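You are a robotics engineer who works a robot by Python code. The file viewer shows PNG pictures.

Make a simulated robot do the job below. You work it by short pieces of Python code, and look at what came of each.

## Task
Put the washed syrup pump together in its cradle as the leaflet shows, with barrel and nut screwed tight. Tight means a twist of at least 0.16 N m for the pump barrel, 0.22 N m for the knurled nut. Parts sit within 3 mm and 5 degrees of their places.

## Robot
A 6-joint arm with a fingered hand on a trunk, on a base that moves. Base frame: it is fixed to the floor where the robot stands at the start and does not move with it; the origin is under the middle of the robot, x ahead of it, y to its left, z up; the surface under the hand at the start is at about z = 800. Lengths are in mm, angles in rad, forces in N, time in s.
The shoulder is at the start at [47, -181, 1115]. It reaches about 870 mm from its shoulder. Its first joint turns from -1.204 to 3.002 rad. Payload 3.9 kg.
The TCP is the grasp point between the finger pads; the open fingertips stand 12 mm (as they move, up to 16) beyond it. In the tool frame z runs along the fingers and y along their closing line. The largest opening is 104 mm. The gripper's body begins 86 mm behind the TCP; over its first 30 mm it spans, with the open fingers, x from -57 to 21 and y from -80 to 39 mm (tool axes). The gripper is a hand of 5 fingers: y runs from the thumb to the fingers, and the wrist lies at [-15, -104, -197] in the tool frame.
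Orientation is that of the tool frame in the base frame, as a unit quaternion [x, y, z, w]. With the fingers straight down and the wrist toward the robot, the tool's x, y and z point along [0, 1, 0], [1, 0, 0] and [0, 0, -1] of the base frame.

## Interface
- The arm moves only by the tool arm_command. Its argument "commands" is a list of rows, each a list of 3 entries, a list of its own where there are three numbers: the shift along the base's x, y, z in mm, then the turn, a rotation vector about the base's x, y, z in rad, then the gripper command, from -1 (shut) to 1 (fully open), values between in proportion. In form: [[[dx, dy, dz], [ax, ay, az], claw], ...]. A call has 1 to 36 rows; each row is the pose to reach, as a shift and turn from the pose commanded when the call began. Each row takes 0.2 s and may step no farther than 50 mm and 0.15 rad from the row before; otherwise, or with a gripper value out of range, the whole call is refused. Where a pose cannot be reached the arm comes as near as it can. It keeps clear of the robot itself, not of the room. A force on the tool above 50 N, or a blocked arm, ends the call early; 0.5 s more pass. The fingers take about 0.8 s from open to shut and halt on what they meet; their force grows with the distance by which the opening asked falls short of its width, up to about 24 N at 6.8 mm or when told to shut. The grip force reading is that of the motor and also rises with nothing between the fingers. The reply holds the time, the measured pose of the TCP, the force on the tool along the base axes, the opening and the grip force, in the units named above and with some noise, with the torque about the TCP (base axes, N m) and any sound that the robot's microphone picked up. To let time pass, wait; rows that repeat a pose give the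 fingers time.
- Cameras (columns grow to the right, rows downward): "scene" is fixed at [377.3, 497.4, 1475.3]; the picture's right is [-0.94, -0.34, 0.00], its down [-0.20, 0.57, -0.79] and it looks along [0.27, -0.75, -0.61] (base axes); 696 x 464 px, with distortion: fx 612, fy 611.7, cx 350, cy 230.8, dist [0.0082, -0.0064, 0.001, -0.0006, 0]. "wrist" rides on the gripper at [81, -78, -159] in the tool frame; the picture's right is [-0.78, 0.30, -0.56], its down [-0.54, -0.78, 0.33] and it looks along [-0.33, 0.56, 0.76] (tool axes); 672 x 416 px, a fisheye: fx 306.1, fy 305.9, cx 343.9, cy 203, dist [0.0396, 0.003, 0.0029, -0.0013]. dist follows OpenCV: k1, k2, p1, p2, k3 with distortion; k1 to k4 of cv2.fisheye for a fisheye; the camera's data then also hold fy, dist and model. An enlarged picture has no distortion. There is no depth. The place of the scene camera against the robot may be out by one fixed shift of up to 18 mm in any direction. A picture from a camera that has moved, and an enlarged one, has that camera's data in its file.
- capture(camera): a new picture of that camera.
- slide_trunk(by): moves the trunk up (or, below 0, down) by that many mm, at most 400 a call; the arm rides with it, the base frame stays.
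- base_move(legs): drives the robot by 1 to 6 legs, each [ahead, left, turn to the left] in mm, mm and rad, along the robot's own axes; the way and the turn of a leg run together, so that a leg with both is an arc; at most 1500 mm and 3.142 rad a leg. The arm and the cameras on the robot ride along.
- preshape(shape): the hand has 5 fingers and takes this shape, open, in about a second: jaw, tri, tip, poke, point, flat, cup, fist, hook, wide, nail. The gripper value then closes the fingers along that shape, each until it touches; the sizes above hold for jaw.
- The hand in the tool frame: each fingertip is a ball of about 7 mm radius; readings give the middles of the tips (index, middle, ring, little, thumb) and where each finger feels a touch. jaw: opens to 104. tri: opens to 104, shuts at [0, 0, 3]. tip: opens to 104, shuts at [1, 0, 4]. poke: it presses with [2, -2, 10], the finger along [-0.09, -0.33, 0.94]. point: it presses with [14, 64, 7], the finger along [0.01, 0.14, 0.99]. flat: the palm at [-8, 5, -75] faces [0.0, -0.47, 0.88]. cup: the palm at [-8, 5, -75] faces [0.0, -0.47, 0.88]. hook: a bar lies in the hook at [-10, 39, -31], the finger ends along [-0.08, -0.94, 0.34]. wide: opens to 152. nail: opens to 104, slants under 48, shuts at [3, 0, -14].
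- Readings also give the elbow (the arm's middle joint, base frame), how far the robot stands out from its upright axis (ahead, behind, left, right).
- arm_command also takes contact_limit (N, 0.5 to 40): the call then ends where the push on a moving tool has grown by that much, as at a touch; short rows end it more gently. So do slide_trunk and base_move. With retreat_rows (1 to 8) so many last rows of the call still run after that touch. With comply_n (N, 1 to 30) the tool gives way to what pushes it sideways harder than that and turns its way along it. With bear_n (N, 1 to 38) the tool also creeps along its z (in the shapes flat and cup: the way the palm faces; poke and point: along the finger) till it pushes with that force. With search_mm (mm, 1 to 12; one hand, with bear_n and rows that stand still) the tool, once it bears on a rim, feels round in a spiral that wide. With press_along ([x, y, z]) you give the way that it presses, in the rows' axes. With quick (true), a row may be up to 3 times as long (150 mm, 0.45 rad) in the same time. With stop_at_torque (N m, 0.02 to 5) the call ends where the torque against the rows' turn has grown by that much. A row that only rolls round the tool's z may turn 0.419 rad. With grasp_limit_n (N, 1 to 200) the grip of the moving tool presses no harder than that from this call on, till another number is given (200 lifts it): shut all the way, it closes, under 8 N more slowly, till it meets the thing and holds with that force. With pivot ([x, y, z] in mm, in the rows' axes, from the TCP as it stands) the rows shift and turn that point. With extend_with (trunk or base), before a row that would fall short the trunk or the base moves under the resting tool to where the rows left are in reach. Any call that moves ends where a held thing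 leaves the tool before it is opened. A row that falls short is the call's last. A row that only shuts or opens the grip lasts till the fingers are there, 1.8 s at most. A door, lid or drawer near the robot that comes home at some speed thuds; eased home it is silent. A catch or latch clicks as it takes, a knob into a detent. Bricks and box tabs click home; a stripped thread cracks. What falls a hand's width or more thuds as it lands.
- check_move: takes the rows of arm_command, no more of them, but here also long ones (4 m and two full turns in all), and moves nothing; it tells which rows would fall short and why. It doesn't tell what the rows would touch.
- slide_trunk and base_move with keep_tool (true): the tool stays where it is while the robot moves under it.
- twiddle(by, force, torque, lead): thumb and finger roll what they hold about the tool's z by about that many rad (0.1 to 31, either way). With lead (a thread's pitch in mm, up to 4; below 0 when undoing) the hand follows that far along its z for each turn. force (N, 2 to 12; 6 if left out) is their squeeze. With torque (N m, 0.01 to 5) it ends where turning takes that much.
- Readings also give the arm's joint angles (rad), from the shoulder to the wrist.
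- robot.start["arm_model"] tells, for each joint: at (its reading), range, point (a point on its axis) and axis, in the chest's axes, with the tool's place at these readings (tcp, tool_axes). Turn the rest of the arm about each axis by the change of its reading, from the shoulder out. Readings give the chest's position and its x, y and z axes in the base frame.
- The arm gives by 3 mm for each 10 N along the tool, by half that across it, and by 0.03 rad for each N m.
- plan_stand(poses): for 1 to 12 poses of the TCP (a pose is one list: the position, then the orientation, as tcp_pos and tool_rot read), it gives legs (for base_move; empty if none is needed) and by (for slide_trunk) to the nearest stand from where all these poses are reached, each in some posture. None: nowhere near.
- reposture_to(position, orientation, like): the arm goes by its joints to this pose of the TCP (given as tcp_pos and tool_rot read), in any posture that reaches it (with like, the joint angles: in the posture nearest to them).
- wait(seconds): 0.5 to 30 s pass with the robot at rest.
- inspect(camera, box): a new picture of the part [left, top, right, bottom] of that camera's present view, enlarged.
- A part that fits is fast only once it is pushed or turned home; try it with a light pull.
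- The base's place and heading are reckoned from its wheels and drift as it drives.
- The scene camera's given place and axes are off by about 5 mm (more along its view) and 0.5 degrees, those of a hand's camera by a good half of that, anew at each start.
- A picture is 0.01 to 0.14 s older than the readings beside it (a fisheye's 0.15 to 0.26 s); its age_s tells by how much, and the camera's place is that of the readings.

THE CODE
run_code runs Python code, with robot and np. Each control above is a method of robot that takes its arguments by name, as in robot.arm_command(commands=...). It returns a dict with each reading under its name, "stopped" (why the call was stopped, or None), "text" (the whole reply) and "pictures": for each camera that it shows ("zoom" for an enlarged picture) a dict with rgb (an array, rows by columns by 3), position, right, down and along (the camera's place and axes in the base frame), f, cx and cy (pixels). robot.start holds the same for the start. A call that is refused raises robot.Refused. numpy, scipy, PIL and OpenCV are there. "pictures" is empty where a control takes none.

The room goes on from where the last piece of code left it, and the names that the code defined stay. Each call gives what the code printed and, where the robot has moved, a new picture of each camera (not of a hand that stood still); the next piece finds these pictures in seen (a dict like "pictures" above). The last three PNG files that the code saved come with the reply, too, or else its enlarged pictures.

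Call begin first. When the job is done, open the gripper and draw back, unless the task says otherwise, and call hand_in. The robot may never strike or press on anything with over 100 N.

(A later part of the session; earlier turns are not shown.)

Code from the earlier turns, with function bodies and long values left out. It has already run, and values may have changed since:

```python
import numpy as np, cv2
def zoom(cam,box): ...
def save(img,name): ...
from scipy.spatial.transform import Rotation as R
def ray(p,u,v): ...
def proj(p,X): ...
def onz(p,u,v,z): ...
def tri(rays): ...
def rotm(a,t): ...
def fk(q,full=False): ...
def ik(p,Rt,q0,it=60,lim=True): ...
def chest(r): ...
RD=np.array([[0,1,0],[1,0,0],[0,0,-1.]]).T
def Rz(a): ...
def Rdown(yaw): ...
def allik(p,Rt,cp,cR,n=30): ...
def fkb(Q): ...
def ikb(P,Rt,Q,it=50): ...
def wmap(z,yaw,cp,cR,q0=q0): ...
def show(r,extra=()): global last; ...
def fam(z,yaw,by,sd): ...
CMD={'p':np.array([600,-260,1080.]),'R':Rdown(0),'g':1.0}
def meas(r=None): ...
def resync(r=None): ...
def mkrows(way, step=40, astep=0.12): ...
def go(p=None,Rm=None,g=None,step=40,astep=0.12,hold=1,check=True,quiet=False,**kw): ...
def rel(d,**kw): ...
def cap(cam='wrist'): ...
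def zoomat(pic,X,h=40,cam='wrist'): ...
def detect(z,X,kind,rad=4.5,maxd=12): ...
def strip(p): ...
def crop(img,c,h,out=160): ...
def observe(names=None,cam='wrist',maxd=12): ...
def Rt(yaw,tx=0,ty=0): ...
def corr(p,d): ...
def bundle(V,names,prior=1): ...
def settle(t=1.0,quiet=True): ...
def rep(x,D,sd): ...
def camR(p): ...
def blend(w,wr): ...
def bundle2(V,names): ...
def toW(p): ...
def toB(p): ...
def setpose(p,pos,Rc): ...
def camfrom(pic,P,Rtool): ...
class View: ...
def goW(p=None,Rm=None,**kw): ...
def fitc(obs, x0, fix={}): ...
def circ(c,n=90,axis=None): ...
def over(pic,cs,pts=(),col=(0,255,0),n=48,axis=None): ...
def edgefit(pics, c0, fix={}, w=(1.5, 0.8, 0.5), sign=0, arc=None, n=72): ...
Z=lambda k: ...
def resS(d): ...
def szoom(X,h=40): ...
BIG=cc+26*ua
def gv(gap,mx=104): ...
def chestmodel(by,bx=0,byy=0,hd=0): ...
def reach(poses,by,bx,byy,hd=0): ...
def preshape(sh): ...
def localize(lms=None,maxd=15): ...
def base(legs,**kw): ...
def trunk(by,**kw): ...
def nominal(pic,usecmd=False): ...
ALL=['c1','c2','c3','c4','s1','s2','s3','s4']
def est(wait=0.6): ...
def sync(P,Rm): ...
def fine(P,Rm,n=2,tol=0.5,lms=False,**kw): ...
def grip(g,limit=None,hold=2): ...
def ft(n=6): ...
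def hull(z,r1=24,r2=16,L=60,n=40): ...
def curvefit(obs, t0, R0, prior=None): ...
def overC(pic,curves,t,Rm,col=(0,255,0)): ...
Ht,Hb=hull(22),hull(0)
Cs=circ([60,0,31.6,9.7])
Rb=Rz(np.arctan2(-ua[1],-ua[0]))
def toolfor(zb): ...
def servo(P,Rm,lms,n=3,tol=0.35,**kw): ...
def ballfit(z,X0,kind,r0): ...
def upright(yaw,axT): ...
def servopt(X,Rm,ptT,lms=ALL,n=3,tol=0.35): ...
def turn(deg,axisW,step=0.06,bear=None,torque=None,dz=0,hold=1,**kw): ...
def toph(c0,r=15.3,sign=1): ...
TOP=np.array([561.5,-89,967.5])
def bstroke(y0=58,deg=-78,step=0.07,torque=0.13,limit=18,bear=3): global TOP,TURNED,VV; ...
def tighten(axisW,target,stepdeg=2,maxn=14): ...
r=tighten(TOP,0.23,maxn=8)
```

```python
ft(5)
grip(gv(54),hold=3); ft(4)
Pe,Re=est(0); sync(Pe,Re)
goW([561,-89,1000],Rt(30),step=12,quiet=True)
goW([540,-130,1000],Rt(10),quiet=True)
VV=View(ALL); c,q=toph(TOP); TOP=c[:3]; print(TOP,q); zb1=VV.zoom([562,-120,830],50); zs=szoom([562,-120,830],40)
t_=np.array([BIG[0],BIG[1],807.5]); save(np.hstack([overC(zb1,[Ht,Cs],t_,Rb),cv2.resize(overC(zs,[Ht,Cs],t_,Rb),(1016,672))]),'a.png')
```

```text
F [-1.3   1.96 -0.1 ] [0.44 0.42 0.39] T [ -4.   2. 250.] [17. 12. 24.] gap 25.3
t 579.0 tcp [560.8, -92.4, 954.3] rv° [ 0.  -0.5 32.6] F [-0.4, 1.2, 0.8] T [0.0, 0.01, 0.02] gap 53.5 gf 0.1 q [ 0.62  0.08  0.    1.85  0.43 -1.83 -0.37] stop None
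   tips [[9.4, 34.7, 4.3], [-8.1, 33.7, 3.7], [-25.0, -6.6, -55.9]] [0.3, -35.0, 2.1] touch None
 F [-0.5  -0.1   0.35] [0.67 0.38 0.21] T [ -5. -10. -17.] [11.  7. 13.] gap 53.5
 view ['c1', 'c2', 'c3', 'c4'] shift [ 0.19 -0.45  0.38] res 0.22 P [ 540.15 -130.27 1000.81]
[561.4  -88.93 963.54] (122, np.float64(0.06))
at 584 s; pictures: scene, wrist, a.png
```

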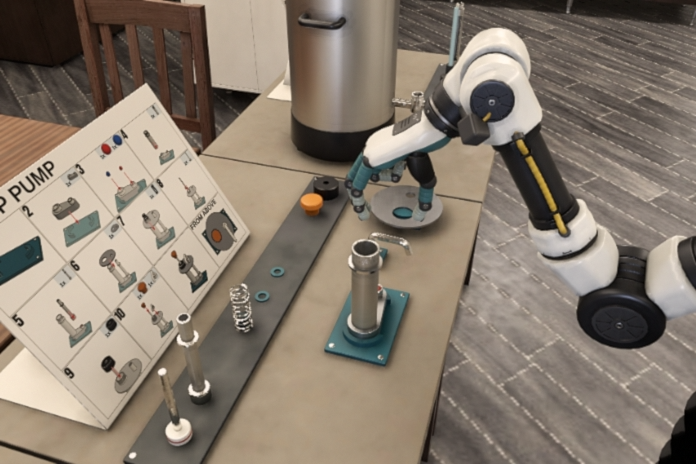

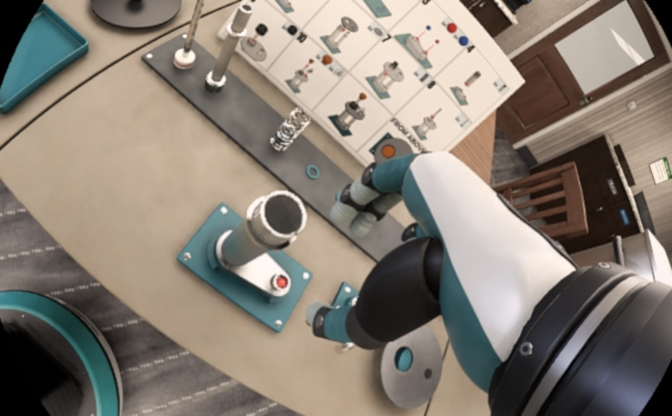

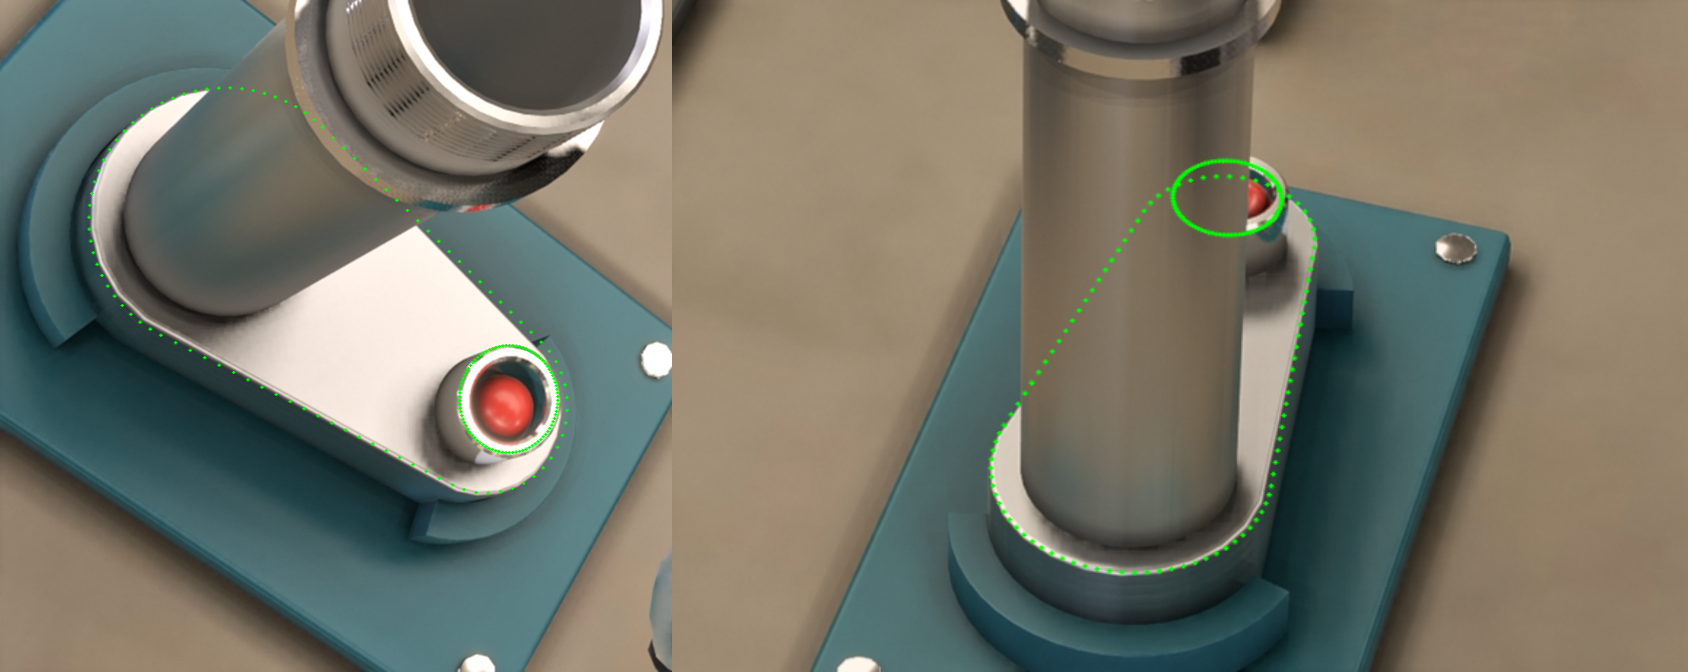

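```python
cs_=edgefit([zb1],[562.5,-148.7,840.8,7.3],fix={2:840.8},sign=1,w=(1.0,0.5)); print(cs_, onz(zb1,509,397,840.8))
goW([590,-140,1025],Rt(10),g=gv(36),quiet=True)
base([[0,170,0]])
v=localize(ALL)
goW([590,-90,1025],Rt(10),quiet=True); v=localize(ALL)
goW([660,60,1000],Rt(10),quiet=True); va=View(ALL); za=va.zoom([724,91,951],35); zaf=va.zoom([724,91,815],35)
goW([724,91,975],Rt(10),quiet=True); v=View(ALL); z=v.zoom([724,91,951],35); zf=v.zoom([724,91,815],35)
RT=np.array([723.8,90.8,951.6])
save(np.hstack([over(za,[[*RT,5.5]]),over(z,[[*RT,5.5]])]),'a.png'); save(np.hstack([over(zaf,[[*RT[:2],807,13]]),over(zf,[[*RT[:2],807,13]])]),'b.png')
```

```text
(array([ 562.44, -149.05,  840.8 ,    7.99]), (69, np.float64(0.03))) [ 562.64 -148.49  840.8 ]
t 587.4 tcp [588.8, 27.2, 1025.8] rv° [0.  0.2 9.6] F [0.0, -0.3, 0.2] T [0.01, -0.03, -0.01] gap 36.1 gf 0.1 q [ 0.8   0.11  0.    1.78  0.22 -1.88 -0.09] stop None ('robot x, y, heading', [14.4, 279.2, -0.018])
 localize with ['c3', 'c4', 's3']
 shift [ 1.21 -1.41  0.99] turn° 0.08 res [ 0.07 -0.13 -0.34  0.08  0.15  0.03] BT 0.53 [ 1.1  -1.85  0.  ]
 localize with ['c1', 'c2', 'c3', 'c4', 's1', 's4']
 shift [0.87 0.55 0.18] turn° 0.06 res [ 0.15  0.04  0.1   0.06  0.01 -0.03 -0.05 -0.03  0.04 -0.21 -0.4   0.12] BT 0.58 [ 1.88 -1.87  0.  ]
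 view ['c4'] shift [-1.01 -0.79  0.26] res 0.04 P [659.47  58.57 999.02]
at 597 s; pictures: scene, wrist, a.png, b.png
```

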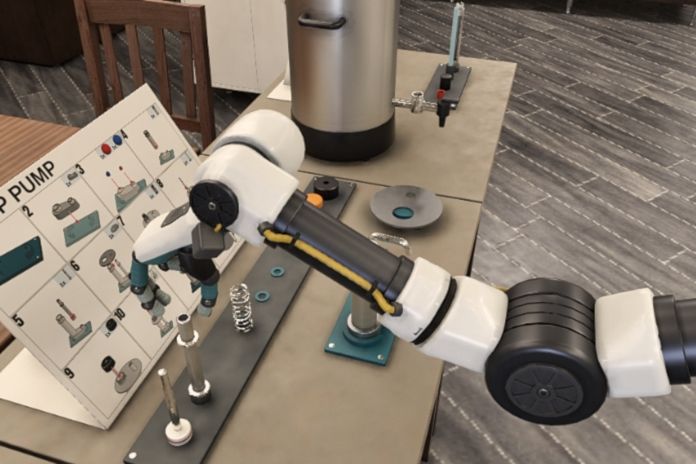

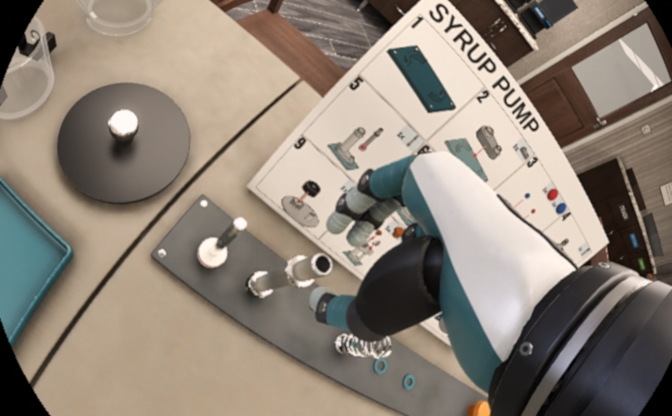

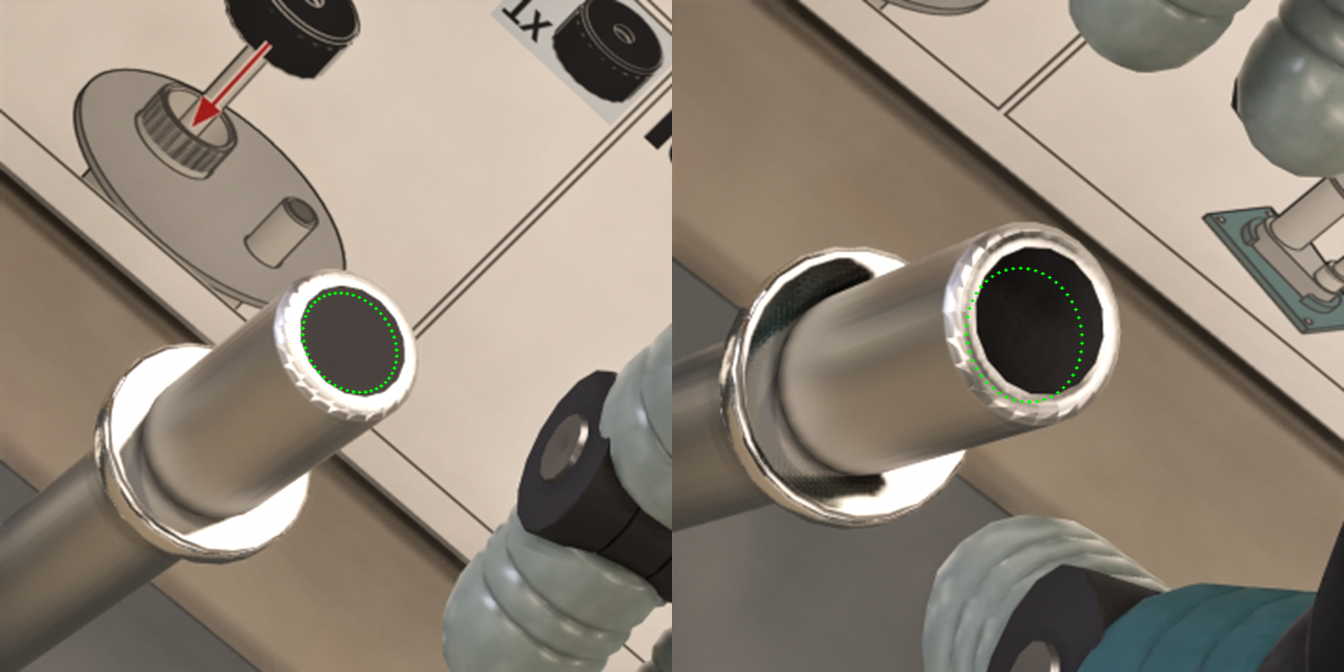

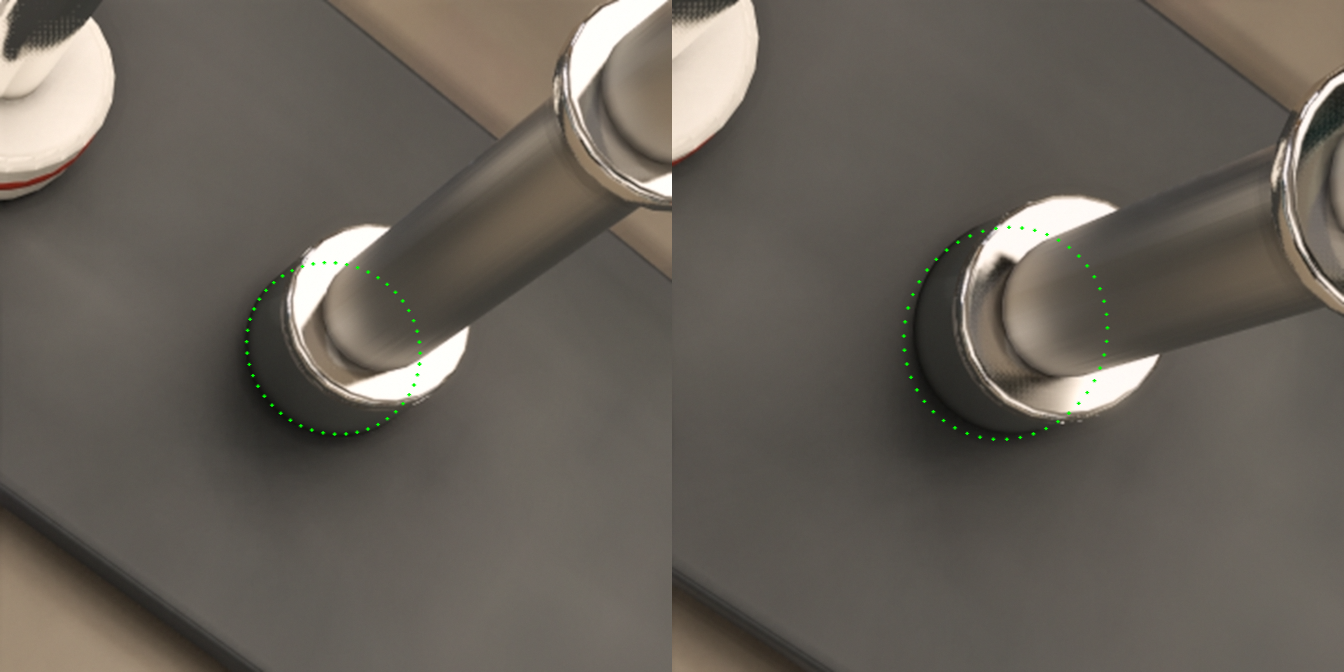

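```python
def disc(v,c0,r,h=35,sign=1,w=(2,1,0.5),fixr=False):
    z=v.zoom(c0[:3],h); fx={2:c0[2]}
    if fixr: fx[3]=r
    c,q=edgefit([z],[*c0[:3],r],fix=fx,sign=sign,w=w); return c,q,z
c,q,z=disc(v,onz(z,1040-672,320,951.6),6.0); print(c,q)
Rg=Rt(10); sync(v.P,v.R); goW([c[0],c[1],956],Rg,step=8,quiet=True)
v=View([]); c,q,z=disc(v,c,6.0); print(c,q,v.R.T@(c[:3]-v.P)); sync(v.P,v.R)
r=goW([c[0],c[1],941],Rg,step=3,contact_limit=3)
v=View([]); c,q,z0=disc(v,c,6.0); print(c,q,v.R.T@(c[:3]-v.P)); sync(v.P,v.R)
if np.abs((c[:3]-v.P)[:2]).max()>0.8:
    goW([c[0],c[1],941],v.R,quiet=True); v=View([]); c,q,z0=disc(v,c,6.0); print(c,q,v.R.T@(c[:3]-v.P)); sync(v.P,v.R)
botW=np.array([c[0],c[1],807.]); zf0=v.zoom(botW,35); v0=v
grip(-1,limit=14,hold=4); r=settle(1,False); print(r['fingertips'],r.get('touch'))
v=View([],wait=0); c1,q,z1=disc(v,c,6.0); print(c1,q,v.R.T@(c1[:3]-v.P)); zf1=v.zoom(botW,35)
save(np.hstack([over(z0,[c]),over(z1,[c1])]),'a.png'); save(np.hstack([over(zf0,[[*botW,13]]),over(zf1,[[*botW,13]])]),'b.png')
```

```text
[725.69  90.28 951.6    6.12] (71, np.float64(0.03))
[724.88  90.74 951.6    6.28] (72, np.float64(0.11)) [-0.   -1.51  4.61]
t 600.7 tcp [723.5, 86.0, 942.7] rv° [0.  0.  9.3] F [-0.1, 0.0, -0.4] T [0.01, 0.0, -0.02] gap 36.1 gf 0.0 q [ 1.02 -0.05  0.    0.99  0.06 -1.32 -0.14] stop None
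[724.74  91.08 951.6    6.14] (72, np.float64(0.03)) [-0.24  0.07 -8.78]
t 603.9 tcp [723.4, 86.2, 942.7] rv° [0.  0.  9.3] F [-0.5, 1.0, 0.3] T [0.02, -0.01, 0.02] gap 6.4 gf 11.7 q [ 1.02 -0.05  0.    0.99  0.06 -1.32 -0.14] stop None
   tips [[9.0, 6.5, 4.5], [-8.9, 9.7, 3.7], [-24.5, -7.0, -61.6]] [-1.0, -15.8, 3.0] touch [[6.7, 4.0, 4.5], [-5.3, 5.3, 4.1], None, None, [-0.2, -10.0, 3.2]]
t 604.9 tcp [723.4, 86.0, 942.6] rv° [0.  0.  9.3] F [0.3, 0.8, 0.5] T [0.02, 0.01, -0.03] gap 6.2 gf 14.2 q [ 1.02 -0.05  0.    0.99  0.06 -1.32 -0.14] stop None
[[10.8, 6.6, 5.1], [-9.5, 8.3, 2.9], [-25.8, -4.9, -65.9], [-37.5, -4.7, -69.7], [-0.8, -14.4, 3.1]] [[7.7, 4.4, 5.1], [-6.2, 5.2, 3.0], None, None, [-0.2, -9.6, 2.6]]
[724.07  91.23 951.6    6.14] (72, np.float64(0.04)) [-0.06 -0.6  -8.78]
at 605 s; pictures: scene, wrist, a.png, b.png
```

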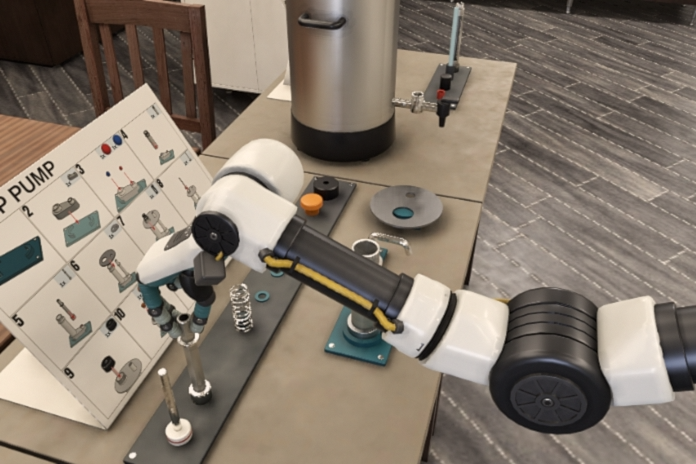

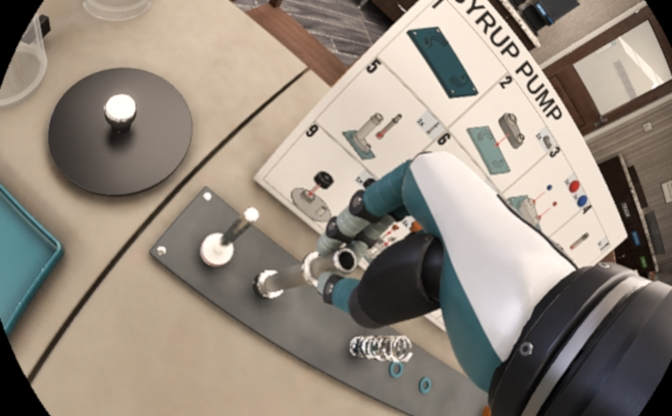

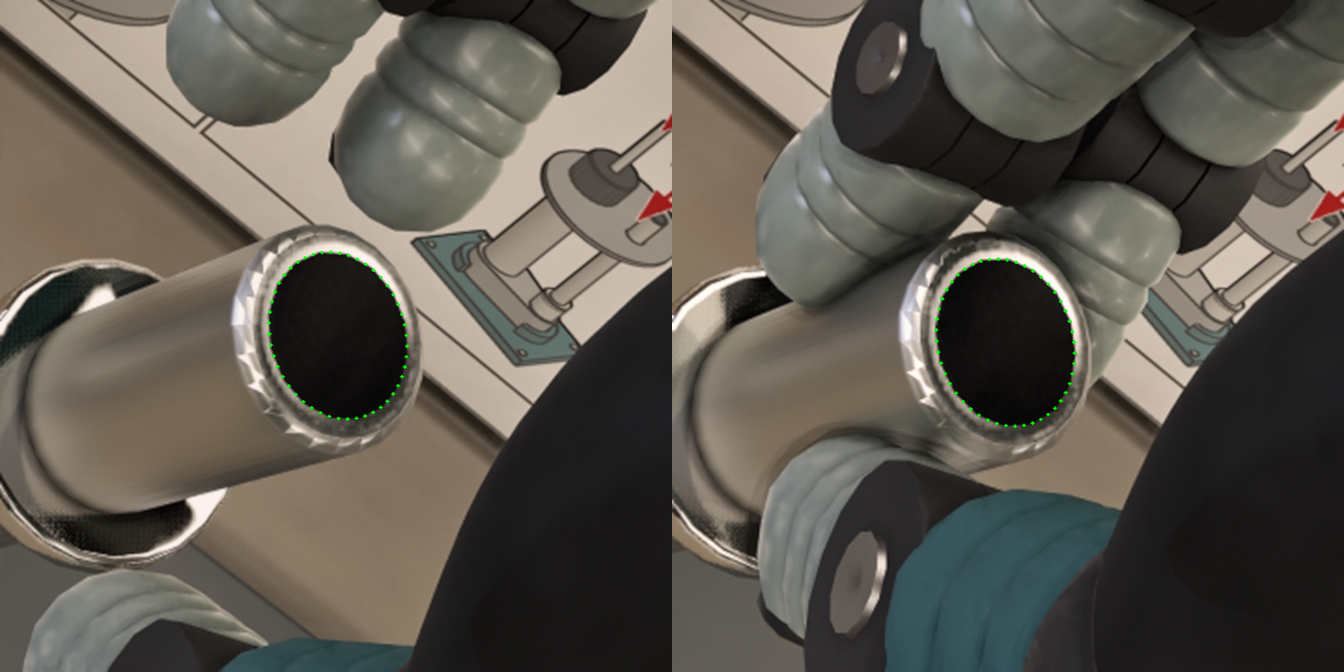

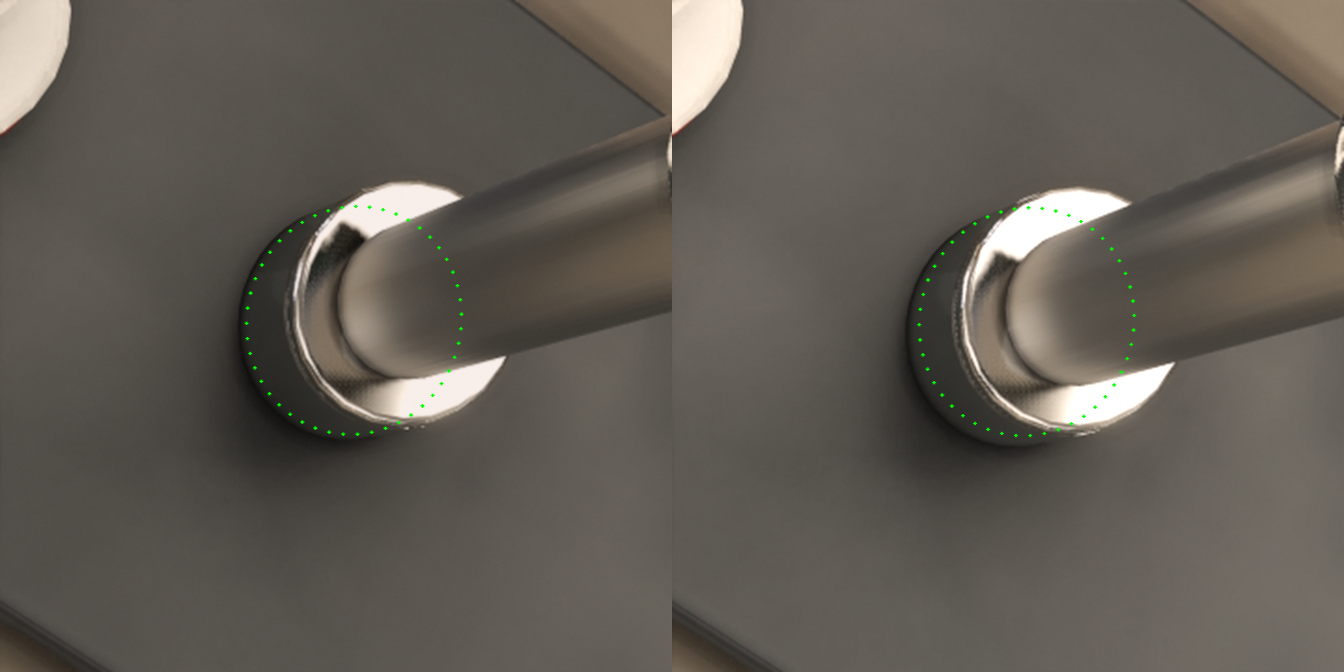

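```python
topT=v.R.T@(c1[:3]-v.P); botT=v.R.T@(botW+[-0.8,1.0,0]-v.P); print(topT,botT)
sync(v.P,v.R); r=rel([0,0,20],step=3,contact_limit=8); r=rel([0,0,30],step=6,quiet=True); ft(3)
goW([655,50,995],Rg,step=15,quiet=True); goW([645,-148,995],Rg,step=15,quiet=True)
v=View(ALL); Bw=v.P+v.R@botT; Tw=v.P+v.R@topT; zf=v.zoom(Bw,30); zt=v.zoom(Tw,35); zs=szoom(Bw,25); zst=szoom(Tw,25)
save(np.hstack([over(zf,[[*Bw,13.4]]),over(zt,[[*Tw,6.14]])]),'a.png'); save(np.hstack([over(zs,[[*Bw,13.4]]),over(zst,[[*Tw,6.14]])]),'b.png'); print(Bw,Tw)
```

```text
[-0.06 -0.6  -8.78] [  0.65  -0.32 135.82]
t 606.9 tcp [724.4, 85.1, 961.5] rv° [0.  0.  9.3] F [0.0, 0.5, -0.8] T [0.04, -0.03, 0.0] gap 6.3 gf 14.2 q [ 1.05 -0.06  0.    1.01  0.05 -1.37 -0.14] stop None
 F [ 0.47 -0.5  -1.07] [0.26 0.28 0.12] T [ 10. -10. -10.] [ 8. 22. 14.] gap 6.2
 view ['c1', 'c2', 'c3', 'c4', 's1', 's4'] shift [-1.12 -0.04  0.29] res 0.21 P [ 645.54 -148.45  993.34]
[ 644.93 -147.89  857.53] [ 644.97 -148.62 1002.13]
at 616 s; pictures: scene, wrist, a.png, b.png
```

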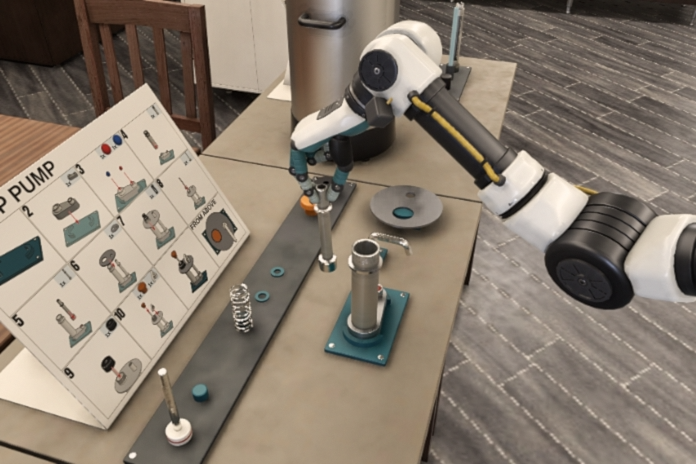

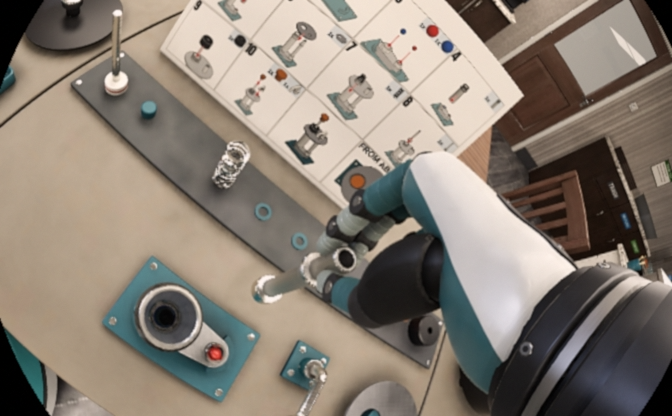

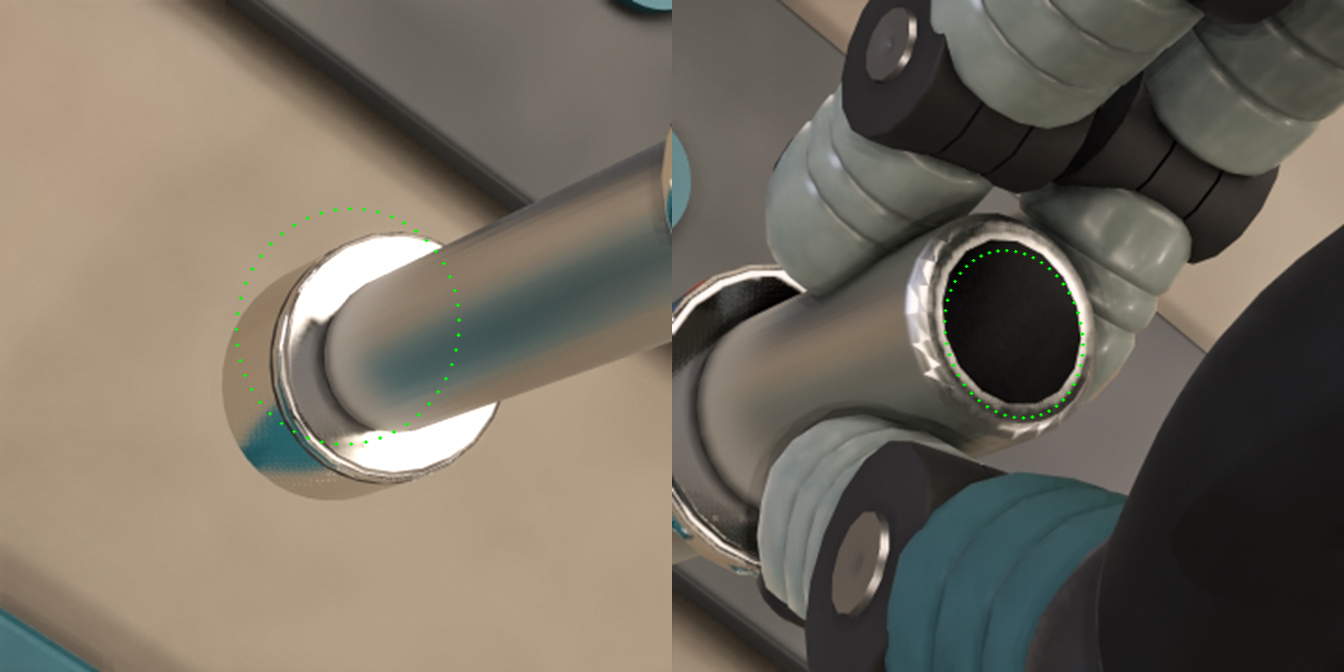

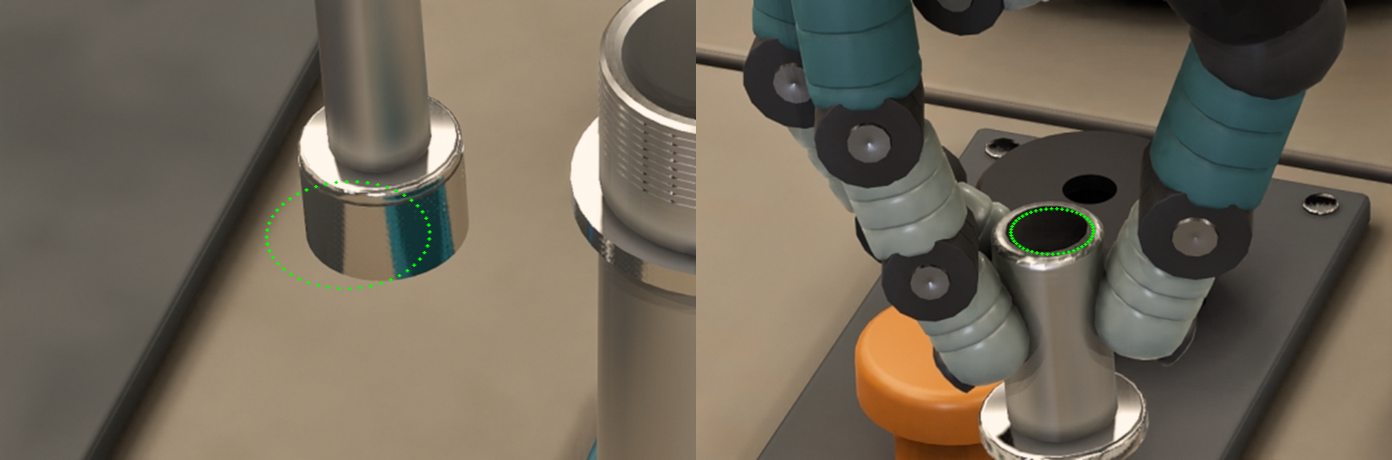

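```python
cb_,e=fitc([(zf,[(290,273),(250,303),(226,355),(224,400),(240,450),(280,487),(330,500),(365,496)]),(zs,[(306,235),(318,257),(350,275),(390,280),(430,271),(457,251),(467,228)])],[*Bw,13.2]); print(cb_,e)
ct,q=edgefit([zt,zst],[*Tw,6.14],sign=1,w=(1.5,0.7),fix={3:6.14}); print(ct,q)
botT=v.R.T@(cb_[:3]-v.P); topT=v.R.T@(ct[:3]-v.P); axT=(botT-topT)/np.linalg.norm(botT-topT); print(botT,topT,np.linalg.norm(botT-topT),np.degrees(axT[:2])); rb=cb_[3]
Rg=upright(10,axT); sync(v.P,v.R); goW(np.array([630,-148.7,856])-Rg@botT,Rg,step=8,astep=0.02,quiet=True); settle(2)
v=View(ALL); Bw=v.P+v.R@botT; Tw=v.P+v.R@topT; zf=v.zoom(Bw,30); zt=v.zoom(Tw,35); zs=szoom(Bw,25); zst=szoom(Tw,25)
save(np.hstack([over(zf,[[*Bw,rb]]),over(zt,[[*Tw,6.14]])]),'a.png'); save(np.hstack([over(zs,[[*Bw,rb]]),over(zst,[[*Tw,6.14]])]),'b.png'); print(Bw,Tw)
```

```text
[ 638.86 -150.    859.33   13.4 ] 0.17
[ 645.23 -147.58 1003.09    6.14] (144, np.float64(0.12))
[ -0.39  -6.67 134.02] [ 0.91 -0.17 -9.75] 143.92099724339002 [-0.52 -2.59]
 view ['c1', 'c2', 'c3', 'c4', 's1', 's4'] shift [-0.65  0.01 -0.73] res 0.3 P [ 630.18 -150.07  991.67]
[ 629.33 -149.31  857.49] [ 629.44 -149.37 1001.41]
at 620 s; pictures: scene, wrist, a.png, b.png
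```

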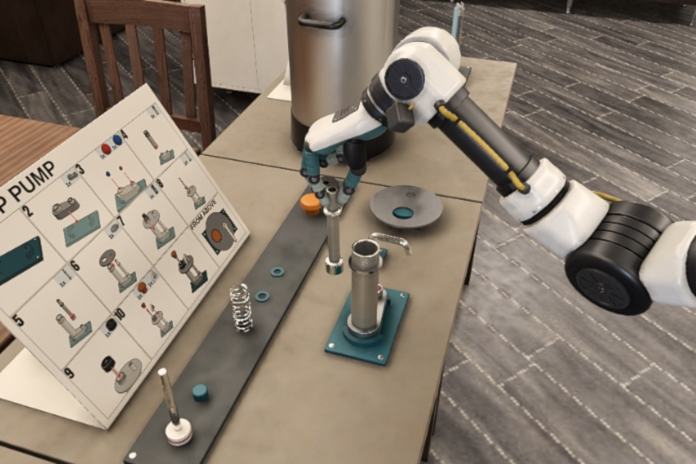

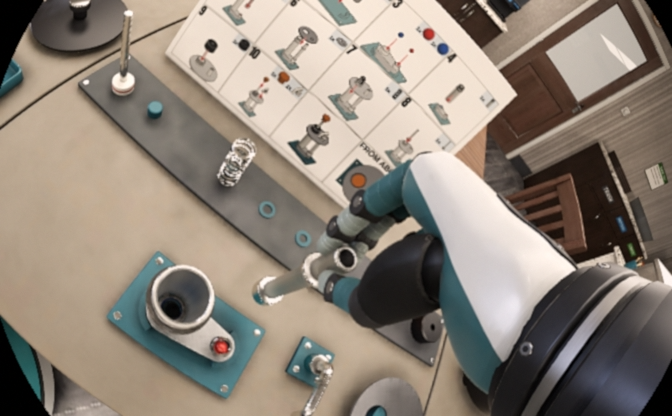

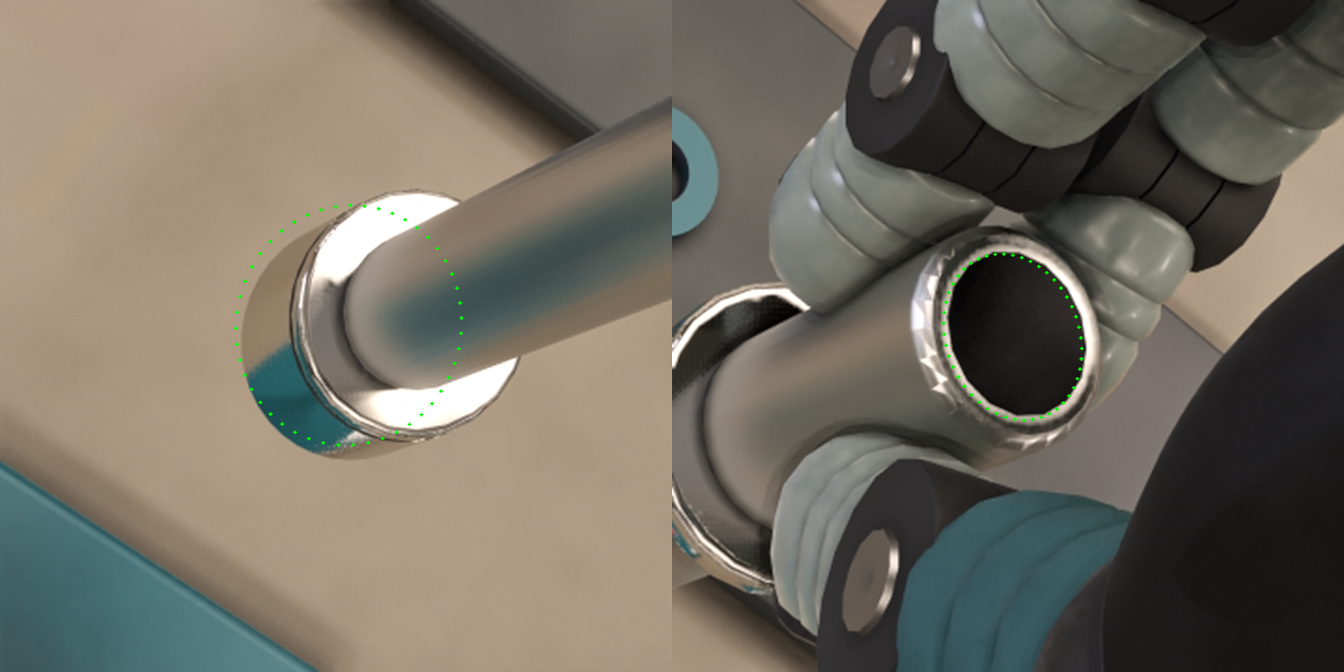

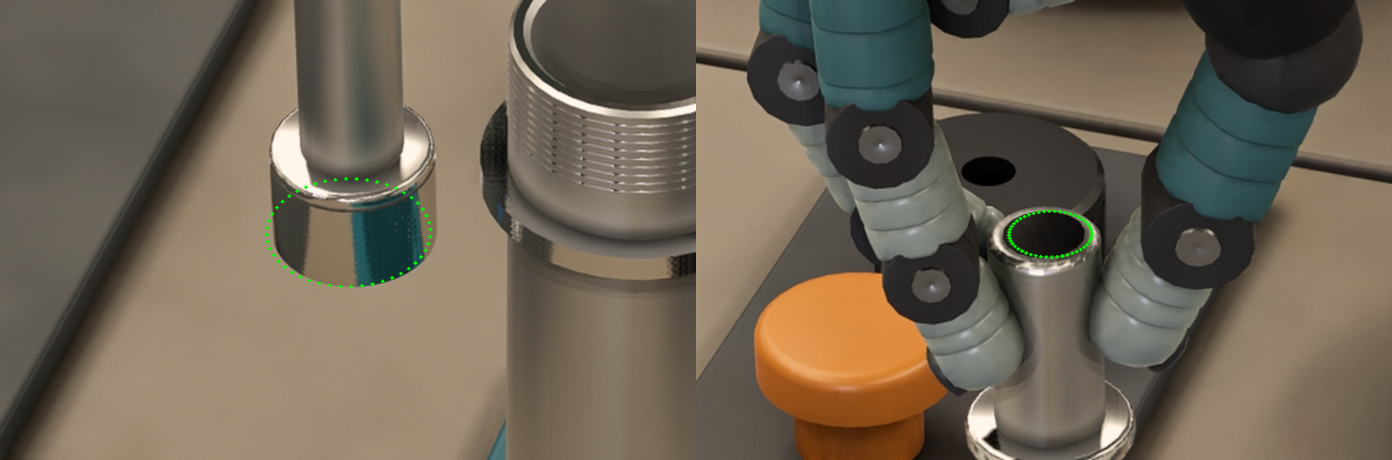

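```python
def foot(v,ptT,r,h=30,w=(2.5,1.2,0.5),half=80):
    Bw=v.P+v.R@ptT; z=v.zoom(Bw,h); d=z['position']-Bw; a=np.degrees(np.arctan2(d[1],d[0]))
    c,q=edgefit([z],[*Bw,r],fix={2:Bw[2],3:r},arc=(a-half,a+half),w=w); return v.R.T@(c[:3]-v.P),c,q,z
botT,c,q,z=foot(v,botT,13.4); print(botT,q)
SML2=np.array([562.5,-148.8,840.8])
sync(v.P,v.R); goW(np.array([590,-148.8,853])-v.R@botT,v.R,step=6,quiet=True); goW(np.array([*SML2[:2],847])-v.R@botT,v.R,step=5,quiet=True)
for i in range(4):
    v=View(ALL,verbose=False); botT,c,q,z=foot(v,botT,13.4); e=SML2[:2]-c[:2]; print(list(v.obs),'foot',c,q,'botT',botT,'err',e); sync(v.P,v.R)
    if np.abs(e).max()<0.4: break
    goW(v.P+[e[0],e[1],846.5-c[2]],v.R,quiet=True)
ct,q,zt=disc(v,v.P+v.R@topT,6.14); print('top',ct)
save(np.hstack([over(z,[c,[*SML2,10]]),cv2.resize(over(szoom(SML2,25),[c]),(1016,672))]),'a.png')
```

```text
[ -1.69  -7.83 133.96] (72, np.float64(0.02))
['c2', 'c3', 'c4', 's4'] foot [ 562.63 -147.77  846.05   13.4 ] (71, np.float64(0.03)) botT [ -1.63  -7.78 133.96] err [-0.13 -1.03]
['c2', 'c3', 'c4', 's4'] foot [ 562.23 -148.87  846.6    13.4 ] (69, np.float64(0.04)) botT [ -1.66  -7.79 133.96] err [0.27 0.07]
top [ 563.55 -148.19  990.52    6.08]
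at 626 s; pictures: scene, wrist, a.png
```

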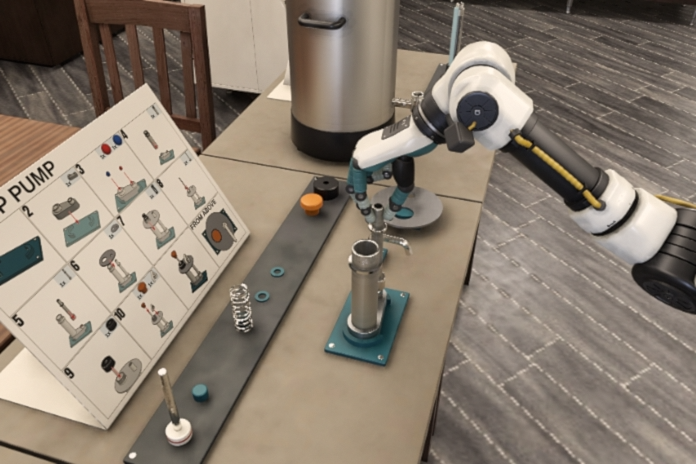

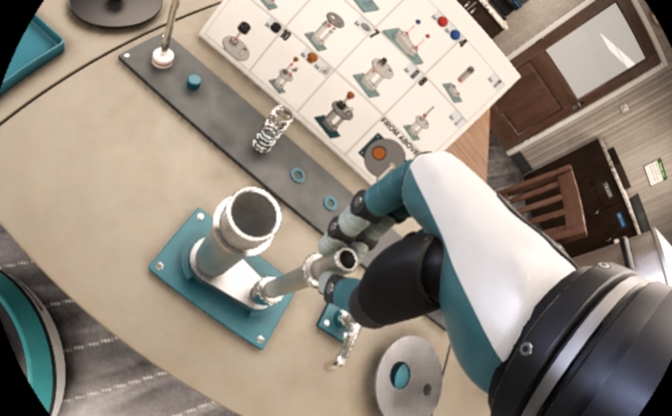

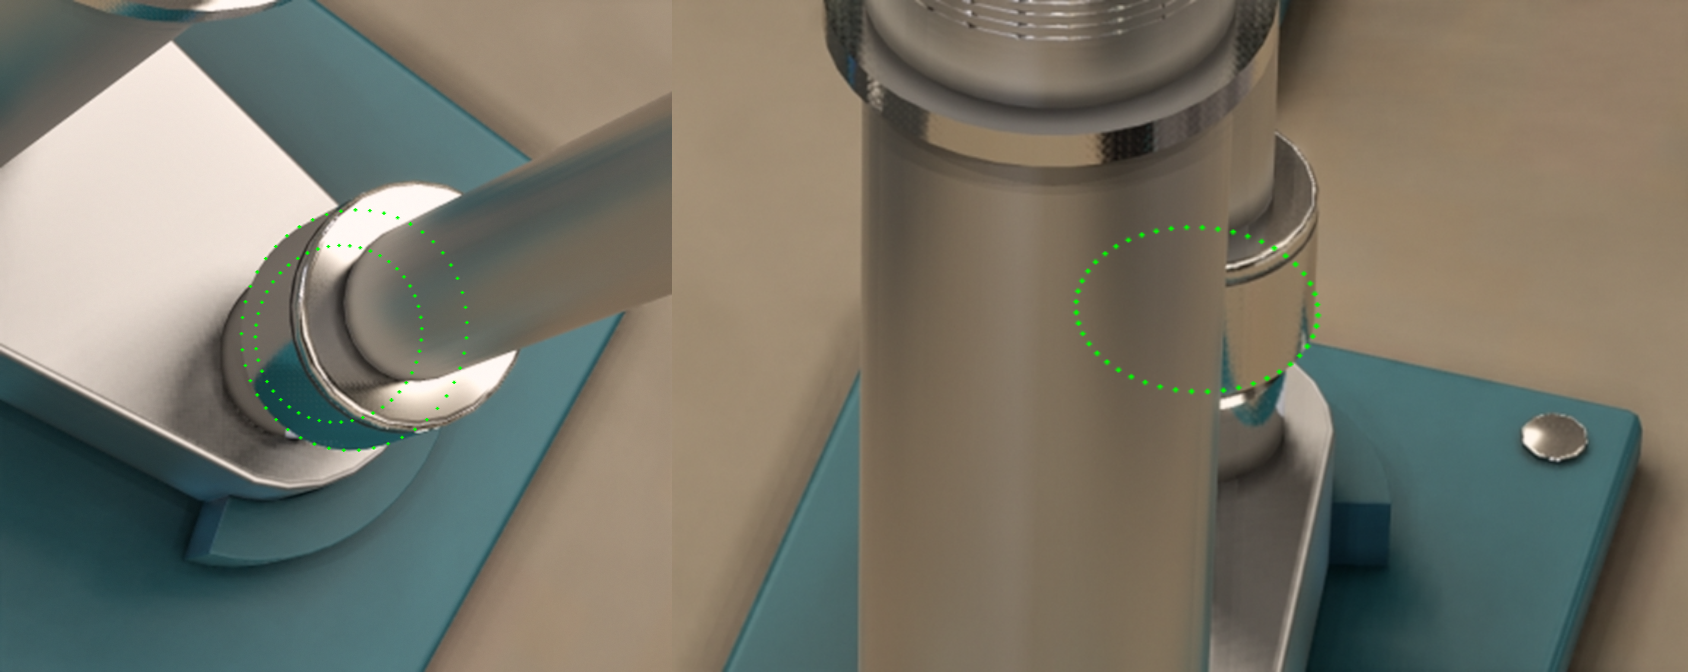

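```python
r=rel([0.1,0,-20],step=0.8,contact_limit=4); v=View(ALL); print('foot',v.P+v.R@botT); ft(2)
bT,c,q,z=foot(v,botT,13.4); print(c,q,bT)
save(np.hstack([over(z,[c]),cv2.resize(over(szoom(SML2,25),[c]),(1016,672))]),'a.png')
```

```text
t 631.3 tcp [560.7, -151.7, 964.9] rv° [ 0.7 -2.4  9.7] F [-1.6, 0.0, 0.7] T [0.01, -0.01, -0.01] gap 5.6 gf 14.3 q [ 0.55  0.71  0.    1.68  0.83 -1.47 -0.08] stop stopped in row 25: the force on the tool changed by as much as was asked; the commanded pose now lies on the row's line, as far along as the tool got
 view ['c2', 'c3', 'c4', 's4'] shift [-0.18 -0.11  0.27] res 0.32 P [ 564.38 -148.43  965.08]
foot [ 562.38 -149.25  830.9 ]
 F [-1.35 -1.4   0.3 ] [0.75 0.5  0.4 ] T [-10.  15.   5.] [ 0. 25.  5.] gap 5.2
[ 563.33 -148.63  830.9    13.4 ] (70, np.float64(0.07)) [ -1.23  -6.74 134.01]
at 633 s; pictures: scene, wrist, a.png
```

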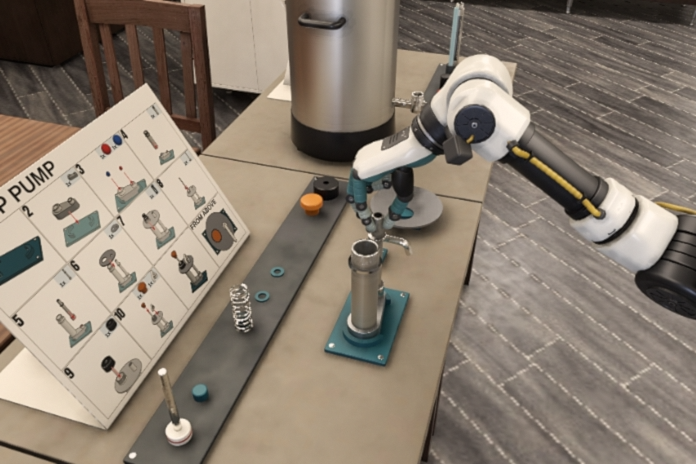

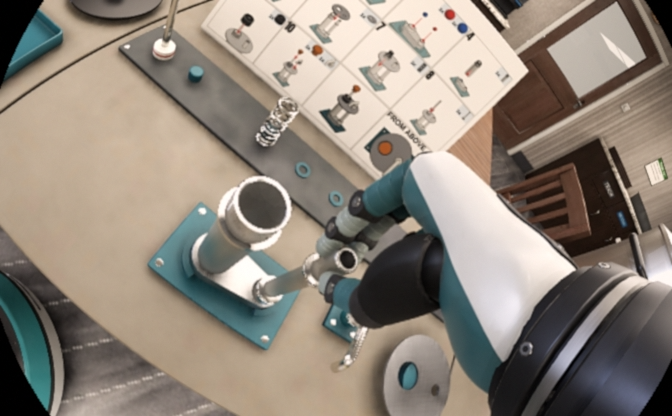

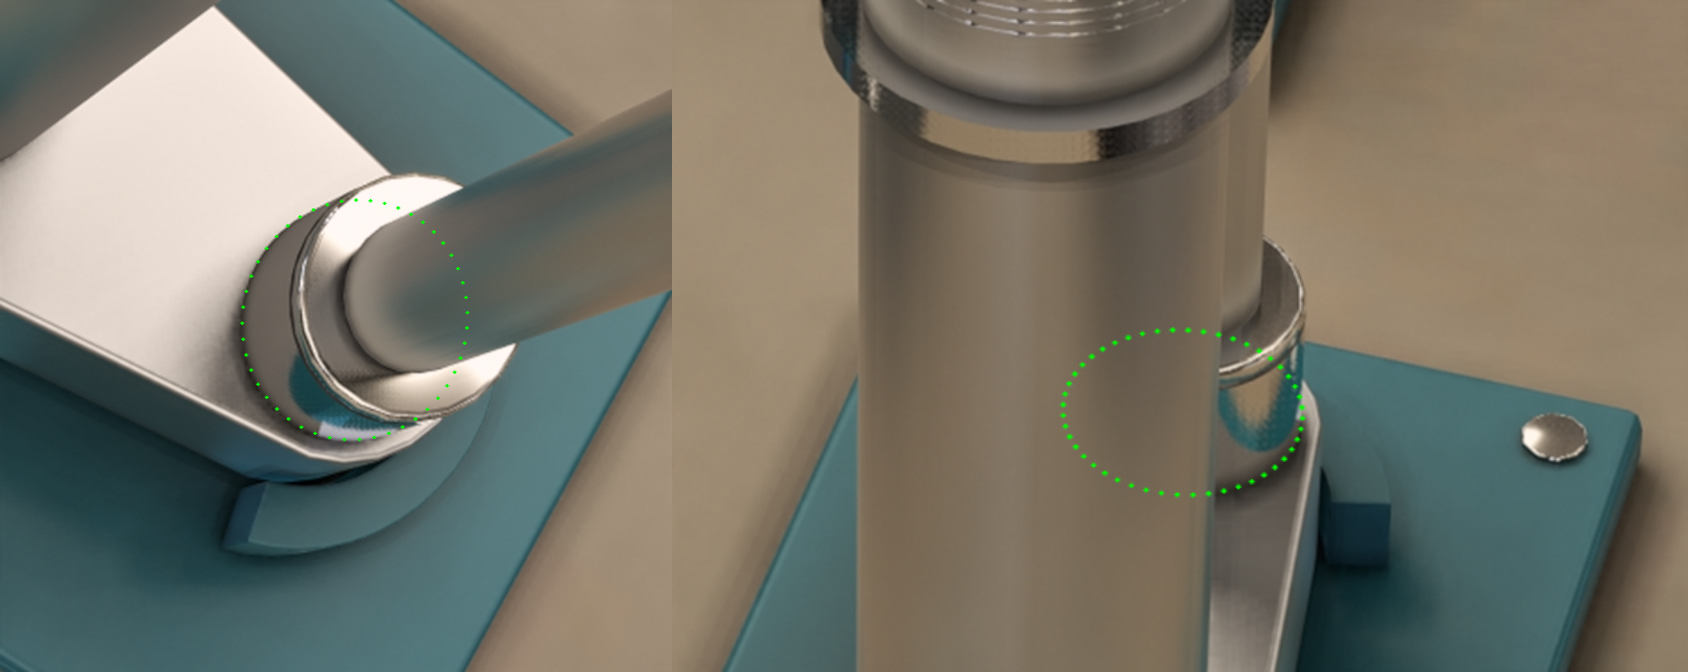

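```python
def snd(r): 
    return [l for l in r['text'].split('\n') if not any(l.startswith(k) for k in ('clock','tcp_pos','tool_rot','contact_force','torque','finger','gripper','shape','joint','elbow','trunk','robot x','stands','chest'))]
def press(n,rows=8,**kw):
    r=robot.arm_command(commands=[[[0,0,0],[0,0,0],CMD['g']]]*rows,bear_n=n,**kw); resync(r); show(r); print('  ',snd(r)); return r
robot.arm_command(commands=[[[0,0,0],[0,0,0],-1]]*2,grasp_limit_n=20)
press(10,10); v=View(ALL); bT,c,q,z=foot(v,botT,13.4); print('foot',v.P+v.R@botT,c)
zs1=szoom([563,-149,945],25)
sync(v.P,v.R)
for i in range(5):
    r=rel([0,0,1.2],quiet=True); r=settle(0.5); print(r['tcp_pos'],r['contact_force'])
    if r['contact_force'][2]<-3: break
zs2=szoom([563,-149,945],25); save(np.hstack([zs1['rgb'],zs2['rgb']]),'a.png')
```

```text
t 636.2 tcp [561.0, -151.7, 964.3] rv° [ 0.6 -2.8  9.8] F [-1.6, 0.3, 8.8] T [0.03, 0.01, 0.02] gap 5.3 gf 20.4 q [ 0.55  0.71  0.    1.68  0.82 -1.46 -0.08] stop None
   ['mean force: [-1.47, -0.02, 7.74]', 'touch: [[4.6, 5.5, 4.3], [-5.8, 6.4, 5.0], -, -, [-0.9, -8.3, 2.8]]']
 view ['c2', 'c3', 'c4', 's4'] shift [-0.61  0.18  0.06] res 0.29 P [ 564.17 -147.95  964.46]
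foot [ 563.36 -148.89  830.27] [ 563.45 -148.88  830.27   13.4 ]
[561.2, -151.7, 964.3] [-2.6, -0.6, 7.9]
[561.7, -152.6, 964.1] [-1.9, -1.6, 4.9]
[561.5, -152.7, 964.2] [-1.9, -1.5, 3.4]
[561.5, -152.9, 964.3] [-0.7, -1.9, 0.9]
[560.8, -149.7, 964.8] [0.5, 2.6, -1.4]
at 643 s; pictures: scene, wrist, a.png
```

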